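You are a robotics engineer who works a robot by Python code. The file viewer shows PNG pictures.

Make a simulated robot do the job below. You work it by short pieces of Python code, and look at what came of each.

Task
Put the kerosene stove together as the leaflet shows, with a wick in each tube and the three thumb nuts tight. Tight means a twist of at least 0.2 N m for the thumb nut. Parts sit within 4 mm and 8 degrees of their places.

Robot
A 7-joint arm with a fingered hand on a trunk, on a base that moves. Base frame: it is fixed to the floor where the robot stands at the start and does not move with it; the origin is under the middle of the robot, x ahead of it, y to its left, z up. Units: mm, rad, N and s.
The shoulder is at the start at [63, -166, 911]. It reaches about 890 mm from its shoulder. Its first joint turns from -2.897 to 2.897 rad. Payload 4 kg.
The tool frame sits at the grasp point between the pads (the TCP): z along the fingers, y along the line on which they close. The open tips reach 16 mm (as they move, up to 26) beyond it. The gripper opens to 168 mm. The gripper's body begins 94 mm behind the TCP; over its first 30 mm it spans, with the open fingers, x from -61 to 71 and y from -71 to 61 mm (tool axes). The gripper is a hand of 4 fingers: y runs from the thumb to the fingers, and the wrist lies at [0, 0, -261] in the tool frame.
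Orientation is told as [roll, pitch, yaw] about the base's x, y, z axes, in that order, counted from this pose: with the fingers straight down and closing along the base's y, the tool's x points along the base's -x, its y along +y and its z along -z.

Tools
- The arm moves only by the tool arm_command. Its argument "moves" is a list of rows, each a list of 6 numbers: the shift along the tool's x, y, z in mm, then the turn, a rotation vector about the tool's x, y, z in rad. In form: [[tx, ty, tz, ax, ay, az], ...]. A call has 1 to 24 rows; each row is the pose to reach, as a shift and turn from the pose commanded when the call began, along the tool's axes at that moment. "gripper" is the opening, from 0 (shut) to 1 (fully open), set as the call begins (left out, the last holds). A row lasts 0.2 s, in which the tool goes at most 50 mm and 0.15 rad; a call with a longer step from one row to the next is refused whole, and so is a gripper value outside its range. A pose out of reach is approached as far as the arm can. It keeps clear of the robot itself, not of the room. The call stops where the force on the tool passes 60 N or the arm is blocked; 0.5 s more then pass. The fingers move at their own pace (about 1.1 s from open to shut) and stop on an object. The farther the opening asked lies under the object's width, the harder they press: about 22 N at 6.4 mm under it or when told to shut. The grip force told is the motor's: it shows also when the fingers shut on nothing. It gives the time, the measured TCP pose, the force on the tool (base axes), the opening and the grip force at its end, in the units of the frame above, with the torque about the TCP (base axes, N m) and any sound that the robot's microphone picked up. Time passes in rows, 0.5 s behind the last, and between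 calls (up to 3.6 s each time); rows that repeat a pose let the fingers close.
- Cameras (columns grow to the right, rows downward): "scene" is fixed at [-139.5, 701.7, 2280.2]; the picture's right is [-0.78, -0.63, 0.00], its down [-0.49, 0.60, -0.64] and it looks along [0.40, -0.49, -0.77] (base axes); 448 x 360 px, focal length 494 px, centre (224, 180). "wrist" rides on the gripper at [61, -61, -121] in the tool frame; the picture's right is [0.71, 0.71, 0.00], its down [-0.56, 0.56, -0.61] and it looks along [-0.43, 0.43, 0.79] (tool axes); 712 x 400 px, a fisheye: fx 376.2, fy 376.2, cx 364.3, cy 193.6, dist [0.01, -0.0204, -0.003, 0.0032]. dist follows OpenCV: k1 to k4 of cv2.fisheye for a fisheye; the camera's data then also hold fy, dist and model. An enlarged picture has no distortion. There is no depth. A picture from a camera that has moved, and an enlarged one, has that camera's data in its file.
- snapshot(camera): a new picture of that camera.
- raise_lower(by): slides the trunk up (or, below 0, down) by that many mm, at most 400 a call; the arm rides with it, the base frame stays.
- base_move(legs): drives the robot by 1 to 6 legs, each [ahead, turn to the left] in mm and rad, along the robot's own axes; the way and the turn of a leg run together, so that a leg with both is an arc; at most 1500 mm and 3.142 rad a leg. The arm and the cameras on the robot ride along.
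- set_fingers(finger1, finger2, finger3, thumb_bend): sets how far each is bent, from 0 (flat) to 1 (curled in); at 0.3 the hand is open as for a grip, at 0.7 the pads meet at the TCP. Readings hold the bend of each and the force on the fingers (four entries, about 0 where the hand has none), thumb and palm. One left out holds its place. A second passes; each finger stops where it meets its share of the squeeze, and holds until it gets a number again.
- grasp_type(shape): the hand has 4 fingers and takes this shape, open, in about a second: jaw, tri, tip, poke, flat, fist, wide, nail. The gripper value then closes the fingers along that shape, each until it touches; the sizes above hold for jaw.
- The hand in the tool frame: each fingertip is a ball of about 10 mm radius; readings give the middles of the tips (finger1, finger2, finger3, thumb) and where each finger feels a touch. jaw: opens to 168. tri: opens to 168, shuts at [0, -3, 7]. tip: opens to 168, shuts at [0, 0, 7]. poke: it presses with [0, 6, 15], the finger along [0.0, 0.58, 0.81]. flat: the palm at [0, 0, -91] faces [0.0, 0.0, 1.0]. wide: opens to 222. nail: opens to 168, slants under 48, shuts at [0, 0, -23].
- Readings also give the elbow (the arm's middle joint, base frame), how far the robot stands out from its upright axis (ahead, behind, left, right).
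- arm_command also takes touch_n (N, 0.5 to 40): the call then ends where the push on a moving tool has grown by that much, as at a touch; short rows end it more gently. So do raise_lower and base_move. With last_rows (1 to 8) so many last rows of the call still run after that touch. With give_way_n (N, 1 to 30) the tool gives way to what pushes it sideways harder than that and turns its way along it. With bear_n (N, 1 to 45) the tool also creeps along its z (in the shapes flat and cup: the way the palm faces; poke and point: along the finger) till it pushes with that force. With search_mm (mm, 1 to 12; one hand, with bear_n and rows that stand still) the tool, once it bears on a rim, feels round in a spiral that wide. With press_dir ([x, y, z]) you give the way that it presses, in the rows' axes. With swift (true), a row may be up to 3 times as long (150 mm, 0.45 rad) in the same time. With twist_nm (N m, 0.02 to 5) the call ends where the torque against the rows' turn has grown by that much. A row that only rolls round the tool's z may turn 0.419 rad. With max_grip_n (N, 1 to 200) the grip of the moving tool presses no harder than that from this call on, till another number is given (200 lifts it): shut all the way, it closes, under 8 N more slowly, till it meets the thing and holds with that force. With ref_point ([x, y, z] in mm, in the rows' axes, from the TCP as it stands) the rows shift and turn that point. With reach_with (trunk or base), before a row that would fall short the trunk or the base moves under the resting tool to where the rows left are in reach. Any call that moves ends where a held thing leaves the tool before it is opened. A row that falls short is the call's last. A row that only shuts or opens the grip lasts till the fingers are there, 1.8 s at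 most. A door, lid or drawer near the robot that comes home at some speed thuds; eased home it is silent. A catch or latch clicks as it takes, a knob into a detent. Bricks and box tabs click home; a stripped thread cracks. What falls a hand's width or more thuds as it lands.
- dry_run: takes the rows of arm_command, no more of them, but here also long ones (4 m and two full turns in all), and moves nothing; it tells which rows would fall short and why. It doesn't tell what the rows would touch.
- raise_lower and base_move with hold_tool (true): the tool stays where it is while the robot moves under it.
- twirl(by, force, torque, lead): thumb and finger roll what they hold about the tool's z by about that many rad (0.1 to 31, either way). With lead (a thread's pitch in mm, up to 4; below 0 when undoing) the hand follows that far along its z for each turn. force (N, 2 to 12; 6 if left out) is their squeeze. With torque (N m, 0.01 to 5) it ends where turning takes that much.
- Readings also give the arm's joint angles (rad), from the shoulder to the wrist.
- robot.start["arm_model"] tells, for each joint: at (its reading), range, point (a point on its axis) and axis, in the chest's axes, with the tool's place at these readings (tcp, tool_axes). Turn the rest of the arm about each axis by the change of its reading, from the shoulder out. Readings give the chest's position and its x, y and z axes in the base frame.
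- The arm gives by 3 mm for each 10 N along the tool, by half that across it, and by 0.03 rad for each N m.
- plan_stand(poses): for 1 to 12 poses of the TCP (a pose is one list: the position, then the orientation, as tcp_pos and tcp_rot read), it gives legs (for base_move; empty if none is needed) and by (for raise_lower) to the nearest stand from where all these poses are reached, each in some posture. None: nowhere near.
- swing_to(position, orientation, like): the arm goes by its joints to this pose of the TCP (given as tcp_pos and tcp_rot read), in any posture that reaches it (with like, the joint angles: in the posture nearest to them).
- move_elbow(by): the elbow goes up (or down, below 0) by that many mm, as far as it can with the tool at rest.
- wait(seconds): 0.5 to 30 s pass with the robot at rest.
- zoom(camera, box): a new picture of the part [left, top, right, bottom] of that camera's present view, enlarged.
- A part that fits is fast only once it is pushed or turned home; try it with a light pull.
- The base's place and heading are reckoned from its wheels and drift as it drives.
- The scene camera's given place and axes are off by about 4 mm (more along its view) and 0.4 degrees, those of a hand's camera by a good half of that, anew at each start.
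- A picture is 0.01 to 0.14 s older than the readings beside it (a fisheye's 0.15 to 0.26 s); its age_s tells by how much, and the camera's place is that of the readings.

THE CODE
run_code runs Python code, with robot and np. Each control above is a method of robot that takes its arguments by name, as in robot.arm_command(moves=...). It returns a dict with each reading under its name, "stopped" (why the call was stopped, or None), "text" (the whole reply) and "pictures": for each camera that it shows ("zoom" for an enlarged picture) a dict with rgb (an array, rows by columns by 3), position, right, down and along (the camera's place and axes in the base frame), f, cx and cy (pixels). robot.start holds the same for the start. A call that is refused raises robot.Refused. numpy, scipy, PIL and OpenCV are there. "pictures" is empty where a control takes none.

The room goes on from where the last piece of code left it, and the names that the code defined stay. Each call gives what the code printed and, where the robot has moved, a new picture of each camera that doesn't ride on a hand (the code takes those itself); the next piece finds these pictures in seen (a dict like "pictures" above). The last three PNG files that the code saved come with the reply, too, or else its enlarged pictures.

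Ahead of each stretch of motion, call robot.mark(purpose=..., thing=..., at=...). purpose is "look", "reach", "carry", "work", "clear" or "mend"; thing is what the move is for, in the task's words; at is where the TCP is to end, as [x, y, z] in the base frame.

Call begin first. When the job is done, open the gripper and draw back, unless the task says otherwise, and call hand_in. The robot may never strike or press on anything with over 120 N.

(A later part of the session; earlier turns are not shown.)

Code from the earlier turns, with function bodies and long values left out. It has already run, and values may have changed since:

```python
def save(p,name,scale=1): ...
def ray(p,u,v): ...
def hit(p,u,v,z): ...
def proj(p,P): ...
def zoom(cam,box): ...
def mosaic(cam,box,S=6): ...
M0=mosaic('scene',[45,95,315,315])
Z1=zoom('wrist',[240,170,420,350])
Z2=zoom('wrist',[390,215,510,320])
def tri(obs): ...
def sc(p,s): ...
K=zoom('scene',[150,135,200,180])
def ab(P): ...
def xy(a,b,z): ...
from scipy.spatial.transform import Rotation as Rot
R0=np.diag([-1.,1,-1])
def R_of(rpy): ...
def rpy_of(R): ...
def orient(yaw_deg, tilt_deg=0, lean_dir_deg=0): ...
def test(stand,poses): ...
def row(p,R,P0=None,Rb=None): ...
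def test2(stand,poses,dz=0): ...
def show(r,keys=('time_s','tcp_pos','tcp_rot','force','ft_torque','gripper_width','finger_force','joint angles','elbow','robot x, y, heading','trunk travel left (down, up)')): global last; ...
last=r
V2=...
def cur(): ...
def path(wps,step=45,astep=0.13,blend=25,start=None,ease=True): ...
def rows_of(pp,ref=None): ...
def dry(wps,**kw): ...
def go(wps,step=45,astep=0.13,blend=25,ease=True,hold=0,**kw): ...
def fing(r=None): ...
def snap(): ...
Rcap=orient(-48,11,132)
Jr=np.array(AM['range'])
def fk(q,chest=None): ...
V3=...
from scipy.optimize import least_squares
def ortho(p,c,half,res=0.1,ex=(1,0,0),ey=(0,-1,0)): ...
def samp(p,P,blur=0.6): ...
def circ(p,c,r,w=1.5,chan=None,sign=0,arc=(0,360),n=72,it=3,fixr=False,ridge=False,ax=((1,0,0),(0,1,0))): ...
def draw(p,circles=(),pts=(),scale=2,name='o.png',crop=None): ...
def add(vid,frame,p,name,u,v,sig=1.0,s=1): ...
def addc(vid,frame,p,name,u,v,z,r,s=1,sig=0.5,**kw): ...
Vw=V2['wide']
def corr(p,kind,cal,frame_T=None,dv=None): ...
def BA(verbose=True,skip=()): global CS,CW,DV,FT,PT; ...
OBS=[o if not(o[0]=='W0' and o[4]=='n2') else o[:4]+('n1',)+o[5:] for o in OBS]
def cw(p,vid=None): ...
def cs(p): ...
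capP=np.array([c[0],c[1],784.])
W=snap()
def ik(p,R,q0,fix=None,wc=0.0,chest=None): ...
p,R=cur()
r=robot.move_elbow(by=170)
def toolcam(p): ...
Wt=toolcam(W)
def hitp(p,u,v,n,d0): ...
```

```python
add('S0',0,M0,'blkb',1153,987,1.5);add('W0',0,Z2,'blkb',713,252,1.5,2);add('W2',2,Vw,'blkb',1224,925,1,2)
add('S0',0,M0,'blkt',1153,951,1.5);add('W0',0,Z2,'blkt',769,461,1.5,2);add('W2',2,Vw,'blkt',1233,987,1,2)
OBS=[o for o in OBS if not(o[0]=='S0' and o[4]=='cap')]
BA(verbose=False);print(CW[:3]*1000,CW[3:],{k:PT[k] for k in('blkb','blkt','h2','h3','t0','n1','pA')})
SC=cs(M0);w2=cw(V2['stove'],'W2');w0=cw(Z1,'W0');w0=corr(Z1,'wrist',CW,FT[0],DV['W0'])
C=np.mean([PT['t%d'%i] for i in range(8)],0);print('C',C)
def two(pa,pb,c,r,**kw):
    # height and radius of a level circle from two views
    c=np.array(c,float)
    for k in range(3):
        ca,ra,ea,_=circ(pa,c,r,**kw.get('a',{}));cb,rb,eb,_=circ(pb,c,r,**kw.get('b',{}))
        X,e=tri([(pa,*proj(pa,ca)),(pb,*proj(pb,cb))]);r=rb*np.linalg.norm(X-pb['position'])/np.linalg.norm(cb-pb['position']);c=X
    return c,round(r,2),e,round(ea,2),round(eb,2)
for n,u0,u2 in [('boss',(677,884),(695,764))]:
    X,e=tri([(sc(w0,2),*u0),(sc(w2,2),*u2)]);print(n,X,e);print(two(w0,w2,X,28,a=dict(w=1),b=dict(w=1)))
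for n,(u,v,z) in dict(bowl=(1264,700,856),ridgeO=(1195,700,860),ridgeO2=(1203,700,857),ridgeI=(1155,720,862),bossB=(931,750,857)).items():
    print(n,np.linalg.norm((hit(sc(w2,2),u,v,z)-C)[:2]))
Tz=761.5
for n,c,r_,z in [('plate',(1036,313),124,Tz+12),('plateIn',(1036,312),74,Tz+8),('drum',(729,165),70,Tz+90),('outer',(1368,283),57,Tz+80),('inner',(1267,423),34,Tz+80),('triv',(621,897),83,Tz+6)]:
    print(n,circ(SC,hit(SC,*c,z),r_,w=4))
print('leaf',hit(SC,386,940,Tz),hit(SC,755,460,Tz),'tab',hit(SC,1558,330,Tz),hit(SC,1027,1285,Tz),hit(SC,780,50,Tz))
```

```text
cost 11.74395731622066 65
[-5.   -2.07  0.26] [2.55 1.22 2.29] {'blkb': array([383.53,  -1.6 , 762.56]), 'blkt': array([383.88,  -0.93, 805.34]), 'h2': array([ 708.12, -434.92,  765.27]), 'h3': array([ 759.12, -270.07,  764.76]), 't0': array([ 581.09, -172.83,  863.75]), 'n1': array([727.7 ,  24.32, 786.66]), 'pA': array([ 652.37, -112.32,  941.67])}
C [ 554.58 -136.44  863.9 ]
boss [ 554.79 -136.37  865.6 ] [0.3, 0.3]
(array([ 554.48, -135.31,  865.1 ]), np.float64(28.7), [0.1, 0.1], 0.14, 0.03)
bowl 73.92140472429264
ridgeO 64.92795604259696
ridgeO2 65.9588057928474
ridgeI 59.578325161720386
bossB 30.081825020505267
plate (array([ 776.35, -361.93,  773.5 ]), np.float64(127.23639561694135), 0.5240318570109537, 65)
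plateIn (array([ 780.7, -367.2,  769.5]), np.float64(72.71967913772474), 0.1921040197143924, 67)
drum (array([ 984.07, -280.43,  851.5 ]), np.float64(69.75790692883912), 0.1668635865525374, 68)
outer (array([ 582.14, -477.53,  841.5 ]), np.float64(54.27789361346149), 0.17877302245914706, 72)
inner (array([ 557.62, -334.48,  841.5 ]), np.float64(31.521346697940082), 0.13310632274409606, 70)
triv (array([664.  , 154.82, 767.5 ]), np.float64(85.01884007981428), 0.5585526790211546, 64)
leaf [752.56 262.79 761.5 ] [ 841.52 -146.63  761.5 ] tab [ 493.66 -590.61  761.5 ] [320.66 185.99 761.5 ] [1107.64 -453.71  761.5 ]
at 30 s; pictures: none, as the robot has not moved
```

```python
Tz=762.
th=np.radians(12.5);Ea=np.array([np.cos(th),np.sin(th),0]);Eb=np.array([-np.sin(th),np.cos(th),0])
def sd_cyl(P,c,r,z0,z1,rin=0):
    rho=np.hypot(P[:,0]-c[0],P[:,1]-c[1]);dr=rho-r if rin==0 else np.abs(rho-(r+rin)/2)-(r-rin)/2
    dz=np.abs(P[:,2]-(z0+z1)/2)-(z1-z0)/2
    return np.hypot(np.maximum(dr,0),np.maximum(dz,0))+np.minimum(np.maximum(dr,dz),0)
def sd_box(P,c,Rb,h):
    q=np.abs((P-c)@Rb)-h;return np.linalg.norm(np.maximum(q,0),axis=1)+np.minimum(q.max(1),0)
def sd_seg(P,a,b,r):
    a,b=np.array(a,float),np.array(b,float);t=np.clip((P-a)@(b-a)/((b-a)@(b-a)),0,1);return np.linalg.norm(P-a-t[:,None]*(b-a),axis=1)-r
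LBL,LBR=np.array([752.6,262.8,Tz]),np.array([841.,-145.5,Tz]);le=(LBL-LBR)/np.linalg.norm(LBL-LBR);lb=np.array([le[1],-le[0],0]);lu=lb*0.5+np.array([0,0,0.866]);ln=np.cross(le,lu)
OB={}
OB['table']=lambda P:np.where(P@Ea>340,P[:,2]-Tz,np.maximum(P[:,2]-Tz,340-P@Ea))
OB['wallB']=lambda P:985-P@Ea
OB['wallR']=lambda P:P@Eb+692
OB['leaf']=lambda P:sd_box(P,(LBL+LBR)/2+lu*149,np.stack([le,lu,ln],1),np.array([210,150,3]))
OB['leaffoot']=lambda P:sd_box(P,(LBL+LBR)/2+lb*85+[0,0,2],np.stack([le,lb,[0,0,1]],1),np.array([210,85,3]))
OB['tank']=lambda P:sd_cyl(P,C,100,Tz,808)-12
OB['bowl']=lambda P:sd_cyl(P,C,74,845,858)
OB['burner']=lambda P:sd_cyl(P,C,66,845,865.5)
for k in 'ABC':
    OB['post'+k]=lambda P,k=k:np.minimum(np.minimum(sd_cyl(P,PT['p'+k],5,800,924),sd_cyl(P,PT['p'+k],9,918,925)),sd_cyl(P,PT['p'+k],3,920,942))
for k in '123': OB['nut'+k]=lambda P,k=k:sd_cyl(P,PT['n'+k],12.5,Tz,787)
OB['spindle']=lambda P:sd_seg(P,PT['sp'],[C[0],C[1],PT['sp'][2]],5)
OB['plate']=lambda P:sd_cyl(P,[779,-365],125,Tz,775,72)
OB['drum']=lambda P:sd_cyl(P,[984,-280.4],70.5,Tz,853,68)
OB['outer']=lambda P:sd_cyl(P,[582,-477.5],56,Tz,843)
OB['inner']=lambda P:sd_cyl(P,[557.6,-334.5],34,Tz,843)
OB['triv']=lambda P:sd_cyl(P,[668,154],88,Tz,805)
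OB['block']=lambda P:sd_box(P,np.mean([PT['w%d'%i] for i in range(8)],0)*[1,1,0]+[0,0,784],Rot.from_euler('z',0.09).as_matrix(),np.array([42,84,22]))
for i in range(8): OB['w%d'%i]=lambda P,i=i:sd_cyl(P,PT['w%d'%i],4,800,876)
def finger(r,z):
    b=np.array([48,-90.]);t=np.array([r,z],float);d=t-b;D=np.linalg.norm(d);L1,L2=50,59.5
    if D>=L1+L2-0.5: k=b+d*L1/(L1+L2)
    else:
        a=(L1*L1-L2*L2+D*D)/(2*D);k=b+d/D*a+np.array([d[1],-d[0]])/D*np.sqrt(L1*L1-a*a)
    S=[(*(b+(k-b)*s),13) for s in np.linspace(0,1,6)]+[(*(k+(t-k)*s),11) for s in np.linspace(0.15,0.85,6)]+[(*t,10.)]
    return np.array(S)
def hand(f):
    S=[]
    for (r,z),d in zip(f,[(1,0),(0,1),(-1,0),(0,-1)]):
        for rr,zz,rad in finger(r,z): S.append((rr*d[0],rr*d[1],zz,rad))
        for zz in(-110,-125):S.append((42*d[0],42*d[1],zz,20))
    for a in np.arange(8)*np.pi/4:
        for zz,rr in((-108,33),(-135,30)):S.append((rr*np.cos(a),rr*np.sin(a),zz,17))
    for zz in range(-140,-290,-25):S.append((0,0,zz,42))
    S.append((57,-57,-124,16))
    return np.array(S,float)
def H_tip(w):return hand([(124,-13),(w/2+10,7),(124,-13),(w/2+10,7)])
def H_jaw(w):return hand([(w/2+10,7)]*4)
def clear(p,R,H,skip=(),n=4):
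    P=p+H[:,:3]@R.T
    d=sorted((round(float((f(P)-H[:,3]).min()),1),k) for k,f in OB.items() if k not in skip)
    return d[:n]
def swingcheck(q1,H,q0=None,skip=()):
    q0=np.array(last['joint angles']) if q0 is None else q0
    for s in np.linspace(0,1,11):
        p,R,pts,_=fk(q0+s*(q1-q0));print(round(s,1),p.round(0),rpy_of(R),clear(p,R,H,skip,3))
p,R=cur();capP=np.array([796.2,-175.3,784.])
pre=capP-Rcap[:,2]*95
q1,e=ik(pre,Rcap,[0.5,-0.8,0.7,1.5,0.3,0.9,-0.45],fix={0:0.5},wc=1);print(q1,e)
swingcheck(q1,H_tip(56))
print('pick',clear(capP,Rcap,H_tip(56),n=6))
for yaw in(-13,0,7,15):
    Rn=orient(yaw,11,yaw+180);pn=PT['neck']+[0,0,2]-Rn[:,2]*7
    print(yaw,clear(pn,Rn,H_tip(30),n=5),clear(pn,Rn,H_tip(44),n=5))
```

```text
[ 0.5  -0.81  0.73  1.48  0.3   0.88 -0.43] 0.00017225096638299637
0.0 [ 782. -175.  891.] [-0.01 -0.19 -0.84] [(40.0, 'postA'), (68.8, 'tank'), (73.3, 'bowl')]
0.1 [ 771. -146.  891.] [-0.04 -0.08 -0.84] [(47.1, 'postA'), (77.6, 'leaf'), (80.8, 'bowl')]
0.2 [ 764. -119.  892.] [-0.06  0.01 -0.85] [(60.5, 'postA'), (76.3, 'leaf'), (87.3, 'drum')]
0.3 [761. -97. 893.] [-0.06  0.08 -0.86] [(48.8, 'postA'), (72.7, 'leaf'), (90.0, 'tank')]
0.4 [762. -79. 893.] [-0.04  0.13 -0.88] [(44.6, 'postA'), (60.4, 'leaf'), (91.1, 'nut2')]
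0.5 [767. -70. 890.] [-0.02  0.14 -0.89] [(45.5, 'postA'), (51.9, 'leaf'), (91.0, 'nut2')]
0.6 [772. -69. 886.] [-0.    0.13 -0.9 ] [(47.4, 'leaf'), (48.6, 'postA'), (85.5, 'nut2')]
0.7 [778. -77. 881.] [ 0.02  0.09 -0.9 ] [(49.4, 'leaf'), (53.0, 'postA'), (82.6, 'nut2')]
0.8 [783. -96. 877.] [ 0.03  0.02 -0.89] [(51.7, 'leaf'), (59.8, 'postA'), (75.5, 'nut3')]
0.9 [ 785. -125.  875.] [ 0.03 -0.08 -0.87] [(49.0, 'postA'), (54.3, 'leaf'), (68.5, 'drum')]
1.0 [ 784. -162.  877.] [ 0.   -0.19 -0.84] [(47.0, 'postA'), (62.4, 'tank'), (63.2, 'leaf')]
pick [(1.1, 'table'), (8.8, 'leaf'), (9.3, 'leaffoot'), (22.4, 'nut2'), (27.2, 'plate'), (28.8, 'drum')]
-13 [(-0.9, 'spindle'), (0.4, 'postC'), (2.8, 'burner'), (5.0, 'tank'), (10.3, 'bowl')] [(-6.0, 'spindle'), (-1.0, 'postC'), (2.8, 'burner'), (5.0, 'tank'), (10.3, 'bowl')]
0 [(-3.3, 'spindle'), (2.8, 'burner'), (5.0, 'tank'), (6.6, 'bowl'), (11.2, 'postC')] [(-9.0, 'spindle'), (2.8, 'burner'), (5.0, 'tank'), (7.5, 'bowl'), (9.8, 'postC')]
7 [(-4.0, 'spindle'), (2.8, 'burner'), (3.0, 'bowl'), (5.0, 'tank'), (16.4, 'postC')] [(-9.8, 'spindle'), (2.8, 'burner'), (3.1, 'bowl'), (5.0, 'tank'), (14.8, 'postC')]
15 [(-4.4, 'spindle'), (-1.1, 'bowl'), (2.8, 'burner'), (5.0, 'tank'), (20.4, 'postC')] [(-10.2, 'spindle'), (-1.9, 'bowl'), (2.8, 'burner'), (5.0, 'tank'), (20.0, 'postC')]
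at 30 s; pictures: none, as the robot has not moved
```

```python
def swing(p,R,q):
    r=robot.swing_to(position=[float(x) for x in p],orientation=[float(x) for x in rpy_of(R)],like=[float(x) for x in q]);show(r);return r
pre=capP-Rcap[:,2]*70
q1,e=ik(pre,Rcap,q1,fix={0:0.55},wc=1)
for s in np.linspace(0,1,6):
    q0=np.array(last['joint angles']);p,R,_,_=fk(q0+s*(q1-q0));print(clear(p,R,H_tip(56),n=2))
r=swing(pre,Rcap,q1)
def look(P,half=40,W=None):
    W=W or snap();u=proj(cw(W),P)
    l=min(max(u[0]-half,0),712-2*half);t=min(max(u[1]-half,0),400-2*half)
    return zoom('wrist',[l,t,l+2*half,t+2*half])
W=snap();save(W,'w.png',2)
V4=dict(W=W,cap=look([796,-175,778],50,W),knob=look([928,-180,777],40,W))
save(V4['cap'],'a.png');save(V4['knob'],'b.png')
```

```text
[(40.0, 'postA'), (68.8, 'tank')]
[(58.3, 'postA'), (75.0, 'leaf')]
[(40.7, 'postA'), (57.0, 'leaf')]
[(41.5, 'leaf'), (47.1, 'postA')]
[(41.1, 'leaf'), (46.2, 'postA')]
[(36.3, 'postA'), (48.9, 'leaf')]
stopped: None | time_s=32.9 tcp_pos=[787.1, -165.8, 852.1] tcp_rot=[-0.001, -0.189, -0.841] force=[-0.3, -0.6, 0.4] ft_torque=[0.02, -0.02, -0.01] gripper_width=56.5 finger_force=0.1 joint angles=[0.569, -0.883, 0.81, 1.419, 0.284, 0.859, -0.408] elbow=[534.6, -238.6, 1254.4] robot x, y, heading=[134.2, -309.6, 0.23] trunk travel left (down, up)=[-583.0, 7.0]
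at 33 s; pictures: scene, w.png, a.png, b.png
```

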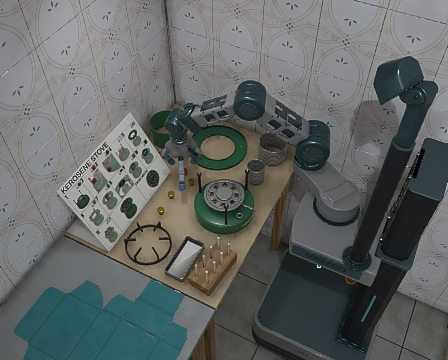

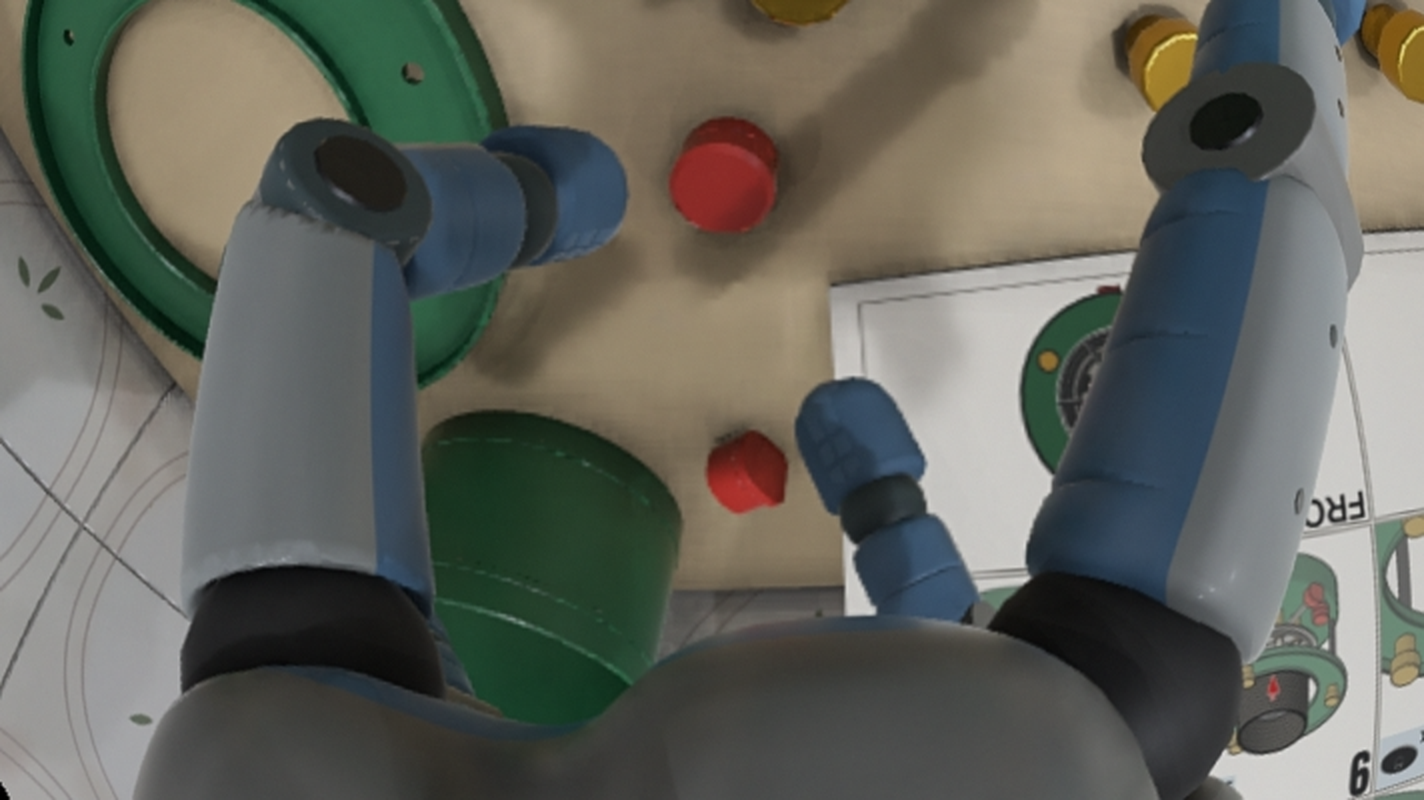

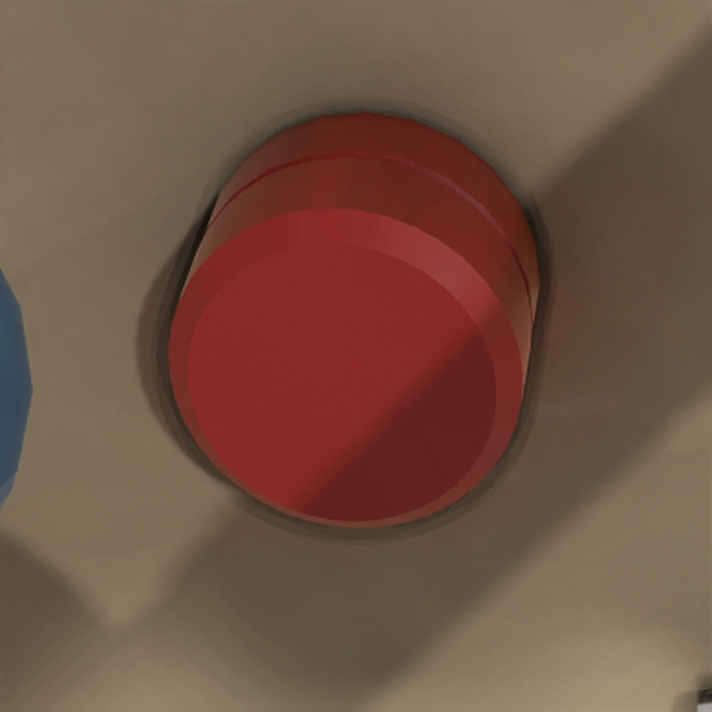

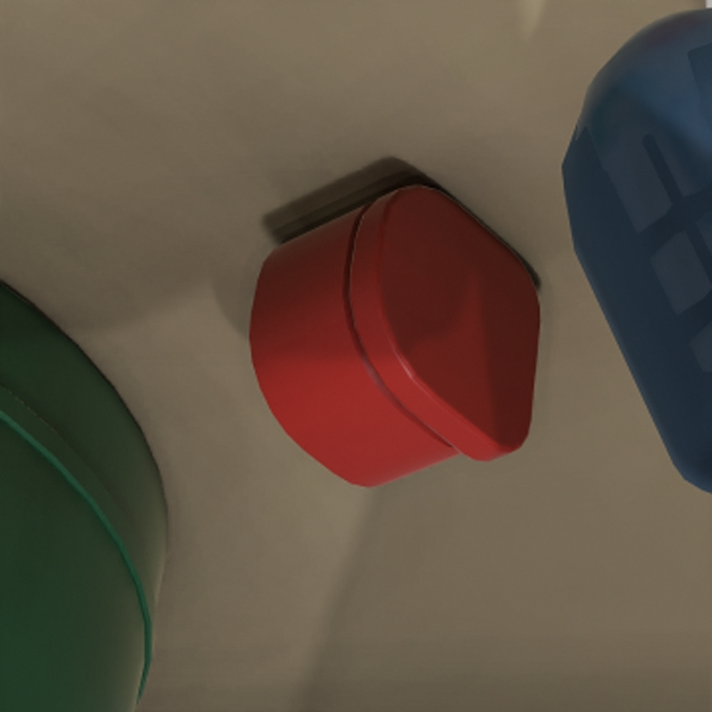

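```python
for V,uv in((V3,(356,430)),(V4,(342,382))):
    pc=cw(V['cap'])
    look_az=np.degrees(np.arctan2(*(np.array([796,-175])-pc['position'][:2])[::-1]))
    cb,rb,e,n=circ(pc,[796,-175,762],15,w=3,arc=(look_az+110,look_az+250),chan=(1,-1,0),it=4);print('bottom',cb,rb,e,n)
    for zt in(780,782,784,786):
        ct,rt,e,n=circ(pc,hit(pc,*uv,zt),13,w=0.8);print(zt,ct,round(rt,2),round(e,3))
pk=cw(V4['knob'])
for nm,(u,v,z) in dict(bl=(278,243,765),br=(420,183,765),far=(540,290,765),topback=(365,486,792),topfront=(460,452,792),left=(250,340,780),face=(455,320,778)).items(): print(nm,hit(pk,u,v,z))
SK=cs(K)
print([hit(SK,u/3,v/3,z) for u,v,z in[(290,398,793),(260,408,793),(400,460,782),(378,575,765),(305,480,792)]])
```

```text
bottom [ 796.2  -175.13  762.  ] 14.868143386801815 0.028943316709812095 71
780 [ 796.73 -175.29  780.  ] 13.03 0.017
782 [ 795.69 -175.07  782.  ] 12.91 0.017
784 [ 794.65 -174.86  784.  ] 12.8 0.017
786 [ 793.61 -174.65  786.  ] 12.68 0.017
bottom [ 795.83 -175.87  762.  ] 14.814213752701082 0.0306498825132957 72
780 [ 796.44 -176.06  780.  ] 13.01 0.011
782 [ 795.24 -175.69  782.  ] 12.87 0.01
784 [ 794.04 -175.31  784.  ] 12.72 0.01
786 [ 792.84 -174.94  786.  ] 12.58 0.009
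bl [ 924.34 -190.37  765.  ]
br [ 912.31 -173.27  765.  ]
far [ 929.95 -159.99  765.  ]
topback [ 932.75 -177.26  792.  ]
topfront [ 925.05 -166.47  792.  ]
left [ 923.46 -191.25  780.  ]
face [ 920.01 -168.26  778.  ]
[array([ 932.01, -176.11,  793.  ]), array([ 934.31, -171.2 ,  793.  ]), array([ 915.48, -184.38,  782.  ]), array([ 911.84, -172.98,  765.  ]), array([ 917.61, -164.88,  792.  ])]
at 33 s; pictures: none, as the robot has not moved
```

```python
robot.mark(purpose='reach',thing='filler cap',at=[795,-175,784])
Rcap=orient(-48,9.5,132)
g=np.array([796.3,-175.8,777.3])-Rcap[:,2]*7
print(clear(g,Rcap,H_tip(45)))
r=go([(g-Rcap[:,2]*25,Rcap),(g,Rcap)],step=22,blend=8,gripper=0.27);fing()
print('err',cur()[0]-g)
W=snap();save(W,'w.png',2)
```

```text
[(4.6, 'table'), (13.2, 'leaf'), (14.4, 'leaffoot'), (22.6, 'nut2')]
stopped: None | time_s=34.3 tcp_pos=[797.0, -173.5, 785.1] tcp_rot=[0.005, -0.17, -0.83] force=[-0.2, -0.4, 0.7] ft_torque=[-0.03, 0.0, -0.02] gripper_width=45.7 finger_force=0.1 joint angles=[0.56, -0.827, 0.972, 1.381, 0.22, 0.733, -0.396] elbow=[558.3, -235.2, 1216.1] robot x, y, heading=[134.2, -309.6, 0.23] trunk travel left (down, up)=[-583.0, 7.0]
{'gripper_width': 45.7, 'finger_force': 0.1, 'shape': 'tip', 'bend': [0.04, 0.59, 0.04, 0.59], 'finger forces': [0.0, 0.1, 0.1, 0.0, 0.0, 0.0], 'fingertips': [[125.7, 0.3, -12.4], [0.0, 32.4, 7.1], [-124.6, -0.4, -13.2], [0.0, -32.0, 7.1]]}
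err [1.47 1.44 0.9 ]
at 34 s; pictures: scene, w.png
```

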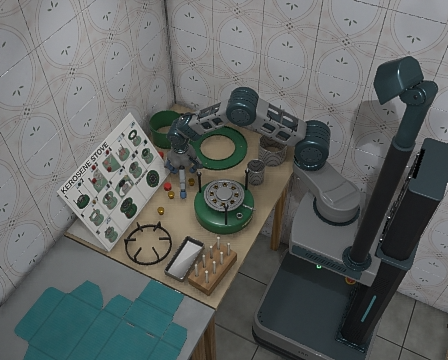

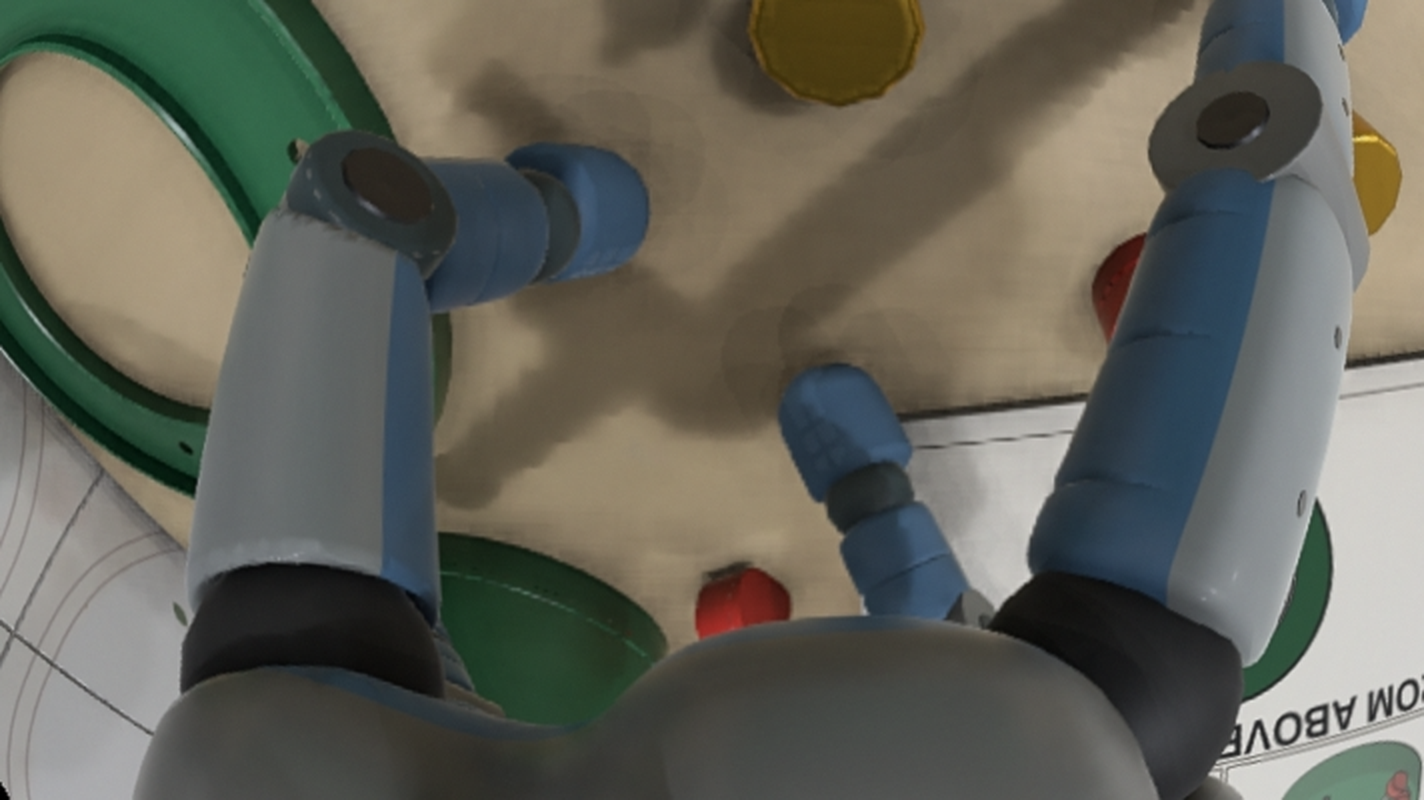

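```python
print(last['text'])
Sx=zoom('scene',[140,140,215,215]);save(Sx,'s.png',3)
a=zoom('wrist',[510,90,610,190]);save(a,'a.png')
V5=dict(W=W,knob=zoom('wrist',[335,260,415,340]),nut=zoom('wrist',[360,0,480,80]))
save(V5['knob'],'b.png')
```

```text
time_s: 34.3
tcp_pos: [797.0, -173.5, 785.1]
tcp_rot: [0.005, -0.17, -0.83]
force: [-0.2, -0.4, 0.7]
ft_torque: [-0.03, 0.0, -0.02]
gripper_width: 45.7
finger_force: 0.1
shape: tip
bend: [0.04, 0.59, 0.04, 0.59]
finger forces: [0.0, 0.1, 0.1, 0.0, 0.0, 0.0]
fingertips: [[125.7, 0.3, -12.4], [0.0, 32.4, 7.1], [-124.6, -0.4, -13.2], [0.0, -32.0, 7.1]]
joint angles: [0.56, -0.827, 0.972, 1.381, 0.22, 0.733, -0.396]
elbow: [558.3, -235.2, 1216.1]
joints allow a turn about the tool's z of: [3.491, -2.618]
trunk travel left (down, up): [-583.0, 7.0]
robot x, y, heading: [134.2, -309.6, 0.23]
stands out: [748.0, 262.0, 267.0, 267.0]
chest position: [135.0, -307.8, 1097.9]
chest axes: [[0.9741, 0.226, -0.0001], [-0.226, 0.9741, -0.0001], [0.0001, 0.0001, 1.0]]
stops so far: 1
at 34 s; pictures: s.png, a.png, b.png
```

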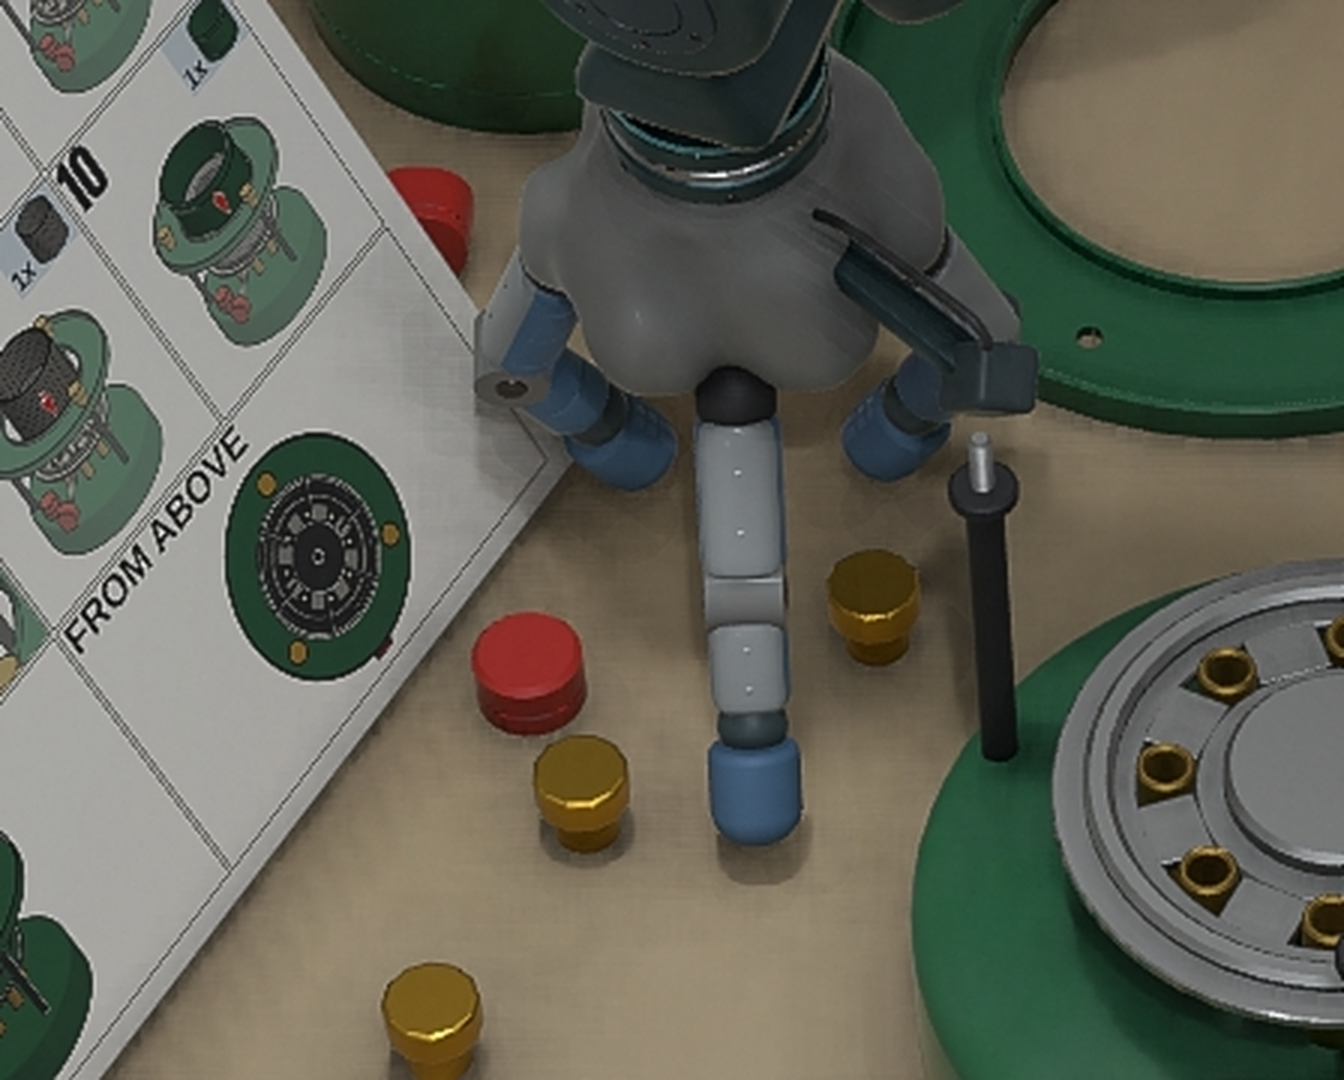

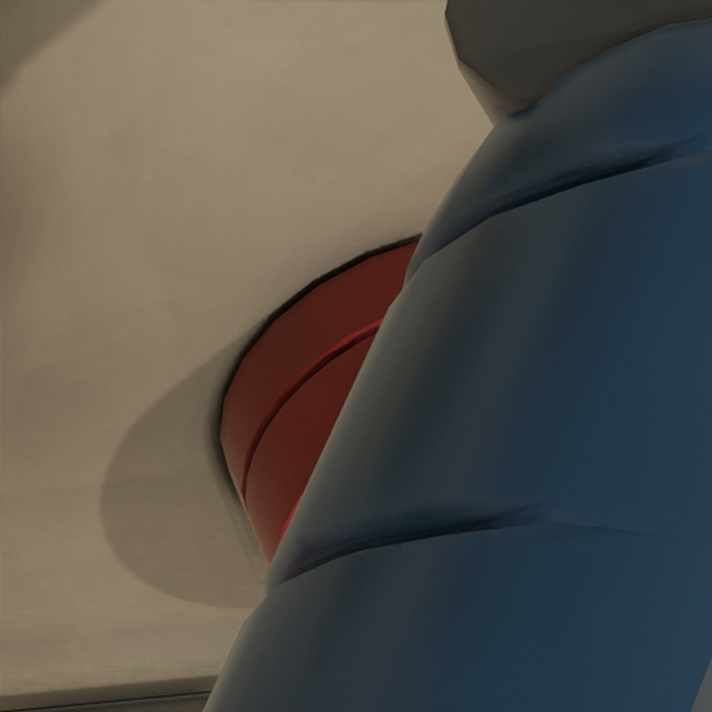

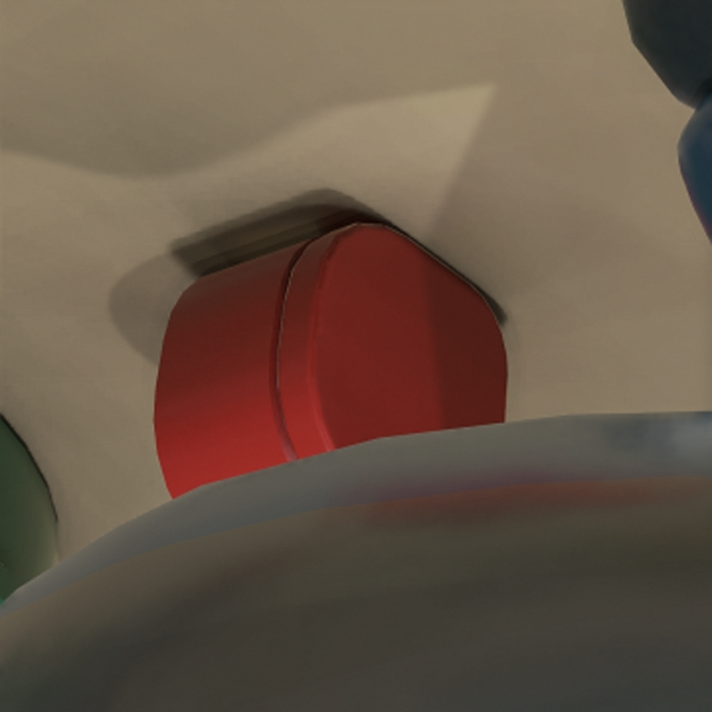

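```python
Sc=cs(Sx);c1,r1,e,n=circ(Sc,hit(Sc,528/3,662/3,781),14.5,w=2,arc=(-140,40),chan=(1,-1,0));print(c1,r1,e)
c0=circ(SC,hit(SC,833,456,781),14.5,w=2,arc=(-140,40),chan=(1,-1,0));print('before',c0)
cb=circ(cw(a),[c1[0],c1[1],762],15,w=3,arc=(170,280),chan=(1,-1,0),fixr=True);print(cb)
cap2=np.array([*(c1[:2]+np.array([796.3,-175.8])-c0[0][:2]),777.3]);print(cap2)
def Rg(yaw,ty,tx):return Rot.from_euler('ZYX',np.radians([yaw,-ty,tx])).as_matrix()@R0
res=[]
for ty in(-10,10):
  for tx in(-10,-5,0,5,10):
    bp=max((min(clear(cap2-Rg(y,ty,tx)[:,2]*7,Rg(y,ty,tx),H_tip(52),skip=('table',),n=1)),y) for y in range(-180,180,6))
    bn=max((min(clear(PT['neck']+[0,0,8]-Rg(y,ty,tx)[:,2]*7,Rg(y,ty,tx),H_tip(33),skip=('table',),n=1)),y) for y in range(-180,180,4))
    print(ty,tx,bp,bn)
for y in range(-120,0,10):print(y,clear(cap2-Rg(y,9.5,0)[:,2]*7,Rg(y,9.5,0),H_tip(52),n=3))
```

```text
[790.6  -76.43 781.  ] 14.457634695600015 0.13357136963370486
before (array([ 793.8 , -173.03,  781.  ]), np.float64(14.677657105281419), 0.11363889683475747, 72)
(array([792.58, -76.82, 762.  ]), 15, 0.04266068760600117, 72)
[793.1 -79.2 777.3]
-10 -10 ((1.8, 'leaf'), 138) ((-3.0, 'spindle'), 164)
-10 -5 ((-0.3, 'leaf'), 138) ((-1.4, 'spindle'), 168)
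-10 0 ((-2.2, 'leaf'), 138) ((0.4, 'postC'), 168)
-10 5 ((-1.4, 'leaf'), -42) ((2.0, 'spindle'), 172)
-10 10 ((0.7, 'leaf'), -42) ((2.4, 'spindle'), -176)
10 -10 ((0.7, 'leaf'), 138) ((2.4, 'spindle'), 4)
10 -5 ((-1.4, 'leaf'), 138) ((2.0, 'spindle'), -8)
10 0 ((-2.2, 'leaf'), -42) ((0.4, 'postC'), -12)
10 5 ((-0.3, 'leaf'), -42) ((-1.4, 'spindle'), -12)
10 10 ((1.8, 'leaf'), -42) ((-3.0, 'spindle'), -16)
-120 [(-13.2, 'nut2'), (-12.5, 'leaf'), (-0.4, 'leaffoot')]
-110 [(-13.9, 'leaf'), (-12.7, 'nut2'), (-0.4, 'leaffoot')]
-100 [(-13.8, 'leaf'), (-7.1, 'nut2'), (-0.4, 'leaffoot')]
-90 [(-13.2, 'leaf'), (-0.5, 'nut2'), (0.3, 'leaffoot')]
-80 [(-13.2, 'leaf'), (0.3, 'leaffoot'), (4.6, 'table')]
-70 [(-11.5, 'leaf'), (0.3, 'leaffoot'), (2.6, 'nut1')]
-60 [(-16.6, 'nut1'), (-8.0, 'leaf'), (0.3, 'leaffoot')]
-50 [(-7.1, 'nut1'), (-4.8, 'leaf'), (0.3, 'leaffoot')]
-40 [(-2.4, 'leaf'), (1.2, 'leaffoot'), (4.6, 'table')]
-30 [(-13.5, 'leaf'), (3.4, 'leaffoot'), (4.6, 'table')]
-20 [(-12.6, 'leaf'), (4.6, 'table'), (7.1, 'leaffoot')]
-10 [(-13.8, 'leaf'), (4.6, 'table'), (11.8, 'leaffoot')]
at 34 s; pictures: none, as the robot has not moved
```

```python
cap2=np.array([792.6,-77.2,777.])
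for ty,tx in((9,0),(9,-4),(9,4),(-9,0),(-9,4),(-9,-4)):
    L=sorted(((min(clear(cap2-Rg(y,ty,tx)[:,2]*7,Rg(y,ty,tx),H_jaw(50),skip=('table','leaffoot'),n=1)),y) for y in range(-180,180,5)),reverse=True)[:4]
    N=sorted(((min(clear(PT['neck']+[0,0,8]-Rg(y,ty,tx)[:,2]*7,Rg(y,ty,tx),H_tip(33),skip=('table',),n=1)),y) for y in range(-180,180,4)),reverse=True)[:2]
    print(ty,tx,L,N)
# leaflet edge from the close picture
pw=cw(V5['W']);print([hit(pw,u/2,v/2,Tz) for u,v in[(900,413),(1085,392),(1350,366),(1420,357)]])
pw=cw(V4['W']);print([hit(pw,u/2,v/2,Tz+1) for u,v in[(831,284),(1130,251),(1420,229)]])
# right edge of the leaflet from two pictures
print(ab(LBR),[ab(hitp(pw,u/2,v/2,Eb,LBR@Eb)) for u,v in[(845,610)]])
print([hitp(SC,u,v,le,LBR@le) for u,v in[(512,104),(755,460)]],hitp(SC,70,578,le,LBL@le))
```

```text
9 0 [((-2.1, 'nut2'), 35), ((-2.8, 'leaf'), 30), ((-3.5, 'leaf'), 25), ((-3.6, 'leaf'), 0)] [((-0.2, 'postC'), -12), ((-0.3, 'spindle'), -8)]
9 -4 [((-2.6, 'nut2'), 35), ((-2.8, 'leaf'), 30), ((-3.5, 'leaf'), 25), ((-3.6, 'leaf'), 0)] [((1.5, 'spindle'), -8), ((0.9, 'spindle'), -4)]
9 4 [((-2.3, 'nut2'), 35), ((-2.8, 'leaf'), 30), ((-3.5, 'leaf'), 25), ((-3.6, 'leaf'), 0)] [((-1.1, 'spindle'), -12), ((-1.9, 'spindle'), -8)]
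-9 0 [((-2.1, 'nut2'), -145), ((-2.8, 'leaf'), -150), ((-3.5, 'leaf'), -155), ((-3.6, 'leaf'), -180)] [((-0.2, 'postC'), 168), ((-0.3, 'spindle'), 172)]
-9 4 [((-2.6, 'nut2'), -145), ((-2.8, 'leaf'), -150), ((-3.5, 'leaf'), -155), ((-3.6, 'leaf'), -180)] [((1.5, 'spindle'), 172), ((0.9, 'spindle'), 176)]
-9 -4 [((-2.3, 'nut2'), -145), ((-2.8, 'leaf'), -150), ((-3.5, 'leaf'), -155), ((-3.6, 'leaf'), 125)] [((-1.1, 'spindle'), 168), ((-1.9, 'spindle'), 172)]
[array([ 837.05, -131.44,  762.  ]), array([826.69, -84.69, 762.  ]), array([812.05,  -4.47, 762.  ]), array([806.46,  22.98, 762.  ])]
[array([ 839.92, -145.24,  763.  ]), array([819.13, -47.81, 763.  ]), array([792.98,  71.74, 763.  ])]
[ 789.57 -324.08  762.  ] [array([ 835.99, -324.08,  855.49])]
[array([ 987.77, -113.72, 1021.35]), array([ 840.38, -145.63,  763.27])] [ 900.85  294.9  1019.96]
at 34 s; pictures: none, as the robot has not moved
```

```python
Zf=zoom('wrist',[240,45,470,275]);pf=cw(Zf);p,R=cur()
tips=[p+R@np.array(t) for t in last['fingertips']]
def sph(pf,c,r):
    d=c-pf['position'];d/=np.linalg.norm(d);e1=np.cross(d,[0,0,1]);e1/=np.linalg.norm(e1);return (c,r,(e1,np.cross(d,e1)))
draw(pf,[sph(pf,tips[1],10),sph(pf,tips[3],10),([796.3,-175.8,780],15),([796.3,-175.8,762],15)],pts=[tips[1],tips[3]],scale=2,name='o.png');
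```

```text
at 34 s; pictures: o.png
```

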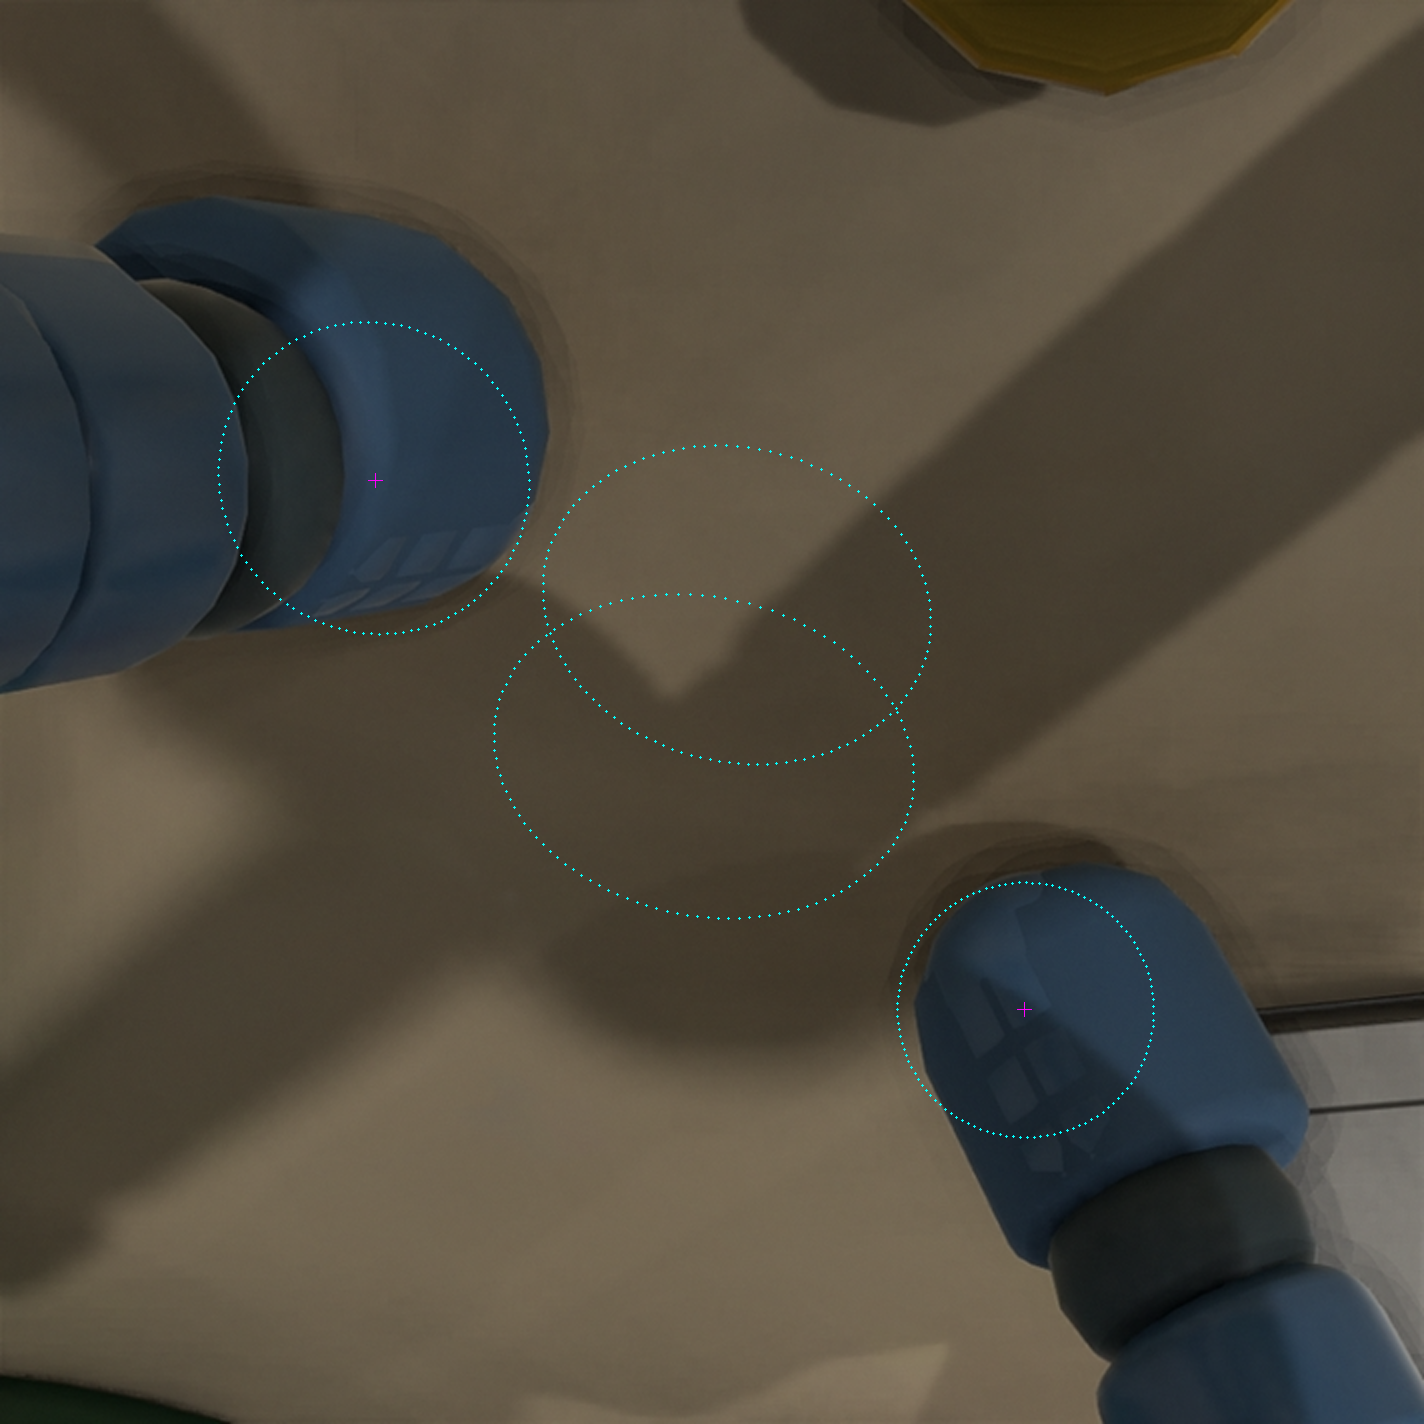

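```python
robot.mark(purpose='mend',thing='filler cap',at=[792,-77,800])
r=robot.wait(seconds=0.5);show(r);fing();print(cur()[0]-g)
for yaw in(-35,-42,-48,-55,-65):
  for tx in(0,8,15):
    R=Rg(yaw,5,tx);print(yaw,tx,clear(np.array([792.6,-77,793])-R[:,2]*7,R,H_tip(0),n=4))
```

```text
stopped: None | time_s=34.8 tcp_pos=[797.0, -173.8, 785.2] tcp_rot=[0.005, -0.17, -0.832] force=[0.4, -0.5, -0.5] ft_torque=[0.01, -0.01, -0.01] gripper_width=45.7 finger_force=0.1 joint angles=[0.56, -0.827, 0.97, 1.382, 0.22, 0.731, -0.396] elbow=[558.4, -234.6, 1215.3] robot x, y, heading=[134.2, -309.6, 0.23] trunk travel left (down, up)=[-583.0, 7.0]
{'gripper_width': 45.7, 'finger_force': 0.1, 'shape': 'tip', 'bend': [0.04, 0.59, 0.04, 0.59], 'finger forces': [0.0, 0.0, 0.1, 0.0, 0.0, 0.0], 'fingertips': [[125.7, 0.3, -12.4], [0.0, 32.4, 7.1], [-124.6, -0.4, -13.2], [0.0, -32.0, 7.1]]}
[1.47 1.14 1.  ]
-35 0 [(-8.3, 'leaf'), (21.0, 'table'), (26.0, 'nut2'), (26.4, 'leaffoot')]
-35 8 [(-5.1, 'leaf'), (19.6, 'table'), (20.1, 'postA'), (25.9, 'nut2')]
-35 15 [(-1.9, 'leaf'), (13.7, 'postA'), (18.4, 'table'), (25.9, 'nut2')]
-42 0 [(2.1, 'leaf'), (15.6, 'nut1'), (21.0, 'table'), (24.8, 'nut2')]
-42 8 [(6.2, 'leaf'), (17.7, 'nut1'), (19.6, 'table'), (23.2, 'postA')]
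-42 15 [(9.6, 'leaf'), (13.1, 'postA'), (18.4, 'table'), (19.4, 'nut1')]
-48 0 [(7.2, 'nut1'), (12.2, 'leaf'), (21.0, 'table'), (23.6, 'nut2')]
-48 8 [(8.4, 'nut1'), (16.2, 'leaf'), (19.6, 'table'), (23.0, 'nut2')]
-48 15 [(9.5, 'nut1'), (17.9, 'postA'), (18.4, 'table'), (18.6, 'leaf')]
-55 0 [(5.1, 'nut1'), (15.6, 'leaf'), (21.0, 'table'), (21.9, 'nut2')]
-55 8 [(4.9, 'nut1'), (19.6, 'table'), (21.2, 'nut2'), (23.3, 'leaf')]
-55 15 [(4.4, 'nut1'), (18.4, 'table'), (20.6, 'nut2'), (24.6, 'leaf')]
-65 0 [(5.8, 'nut1'), (12.9, 'leaf'), (19.6, 'nut2'), (21.0, 'table')]
-65 8 [(5.1, 'nut1'), (18.6, 'nut2'), (19.6, 'table'), (21.9, 'leaf')]
-65 15 [(4.4, 'nut1'), (17.9, 'nut2'), (18.4, 'table'), (24.1, 'leaf')]
at 35 s; pictures: scene
```

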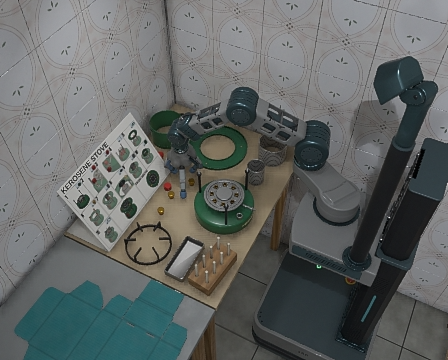

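```python
Rd=Rg(-50,2,2)
top=np.array([792.6,-76.5,782.])
p1=top+[0,0,19+18]
wps=[([792,-165,830],Rg(-49,6,1)),([790,-85,832],Rd),(p1,Rd)]
for pp,RR in path(wps,step=30,blend=15):print(pp.round(0),clear(pp,RR,H_tip(20),n=2))
r=go(wps,step=30,blend=15,gripper=0.0);fing();print(cur()[0]-p1)
W=snap();Zf=zoom('wrist',[270,40,470,240]);pf=cw(Zf)
draw(pf,[(top,13),(top*[1,1,0]+[0,0,762],15)],scale=1.5,name='o.png');save(W,'w.png',1.5)
```

```text
[ 795. -171.  800.] [(20.6, 'table'), (22.4, 'nut2')]
[ 793. -163.  825.] [(33.9, 'drum'), (37.5, 'nut2')]
[ 791. -138.  831.] [(32.8, 'postA'), (37.7, 'nut3')]
[ 791. -111.  831.] [(33.5, 'postA'), (35.4, 'leaf')]
[791. -85. 827.] [(28.3, 'leaf'), (39.8, 'nut1')]
[793. -76. 819.] [(21.0, 'leaf'), (30.1, 'nut2')]
stopped: None | time_s=36.5 tcp_pos=[791.1, -76.7, 819.1] tcp_rot=[0.029, -0.039, -0.88] force=[0.3, -0.3, -0.2] ft_torque=[-0.01, -0.03, 0.01] gripper_width=0.0 finger_force=0.8 joint angles=[0.401, -0.714, 0.974, 1.218, 0.054, 0.913, -0.197] elbow=[557.5, -200.7, 1216.2] robot x, y, heading=[134.2, -309.6, 0.23] trunk travel left (down, up)=[-583.0, 7.0]
{'gripper_width': 0.0, 'finger_force': 0.8, 'shape': 'tip', 'bend': [0.04, 0.7, 0.04, 0.7], 'finger forces': [0.1, 0.0, 0.1, 0.0, 0.1, 0.0], 'fingertips': [[124.1, -0.2, -13.2], [-0.1, 10.2, 7.0], [-124.6, -0.4, -13.2], [0.1, -7.9, 6.8]]}
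[-1.5 -0.2  0.1]
at 37 s; pictures: scene, o.png, w.png
```

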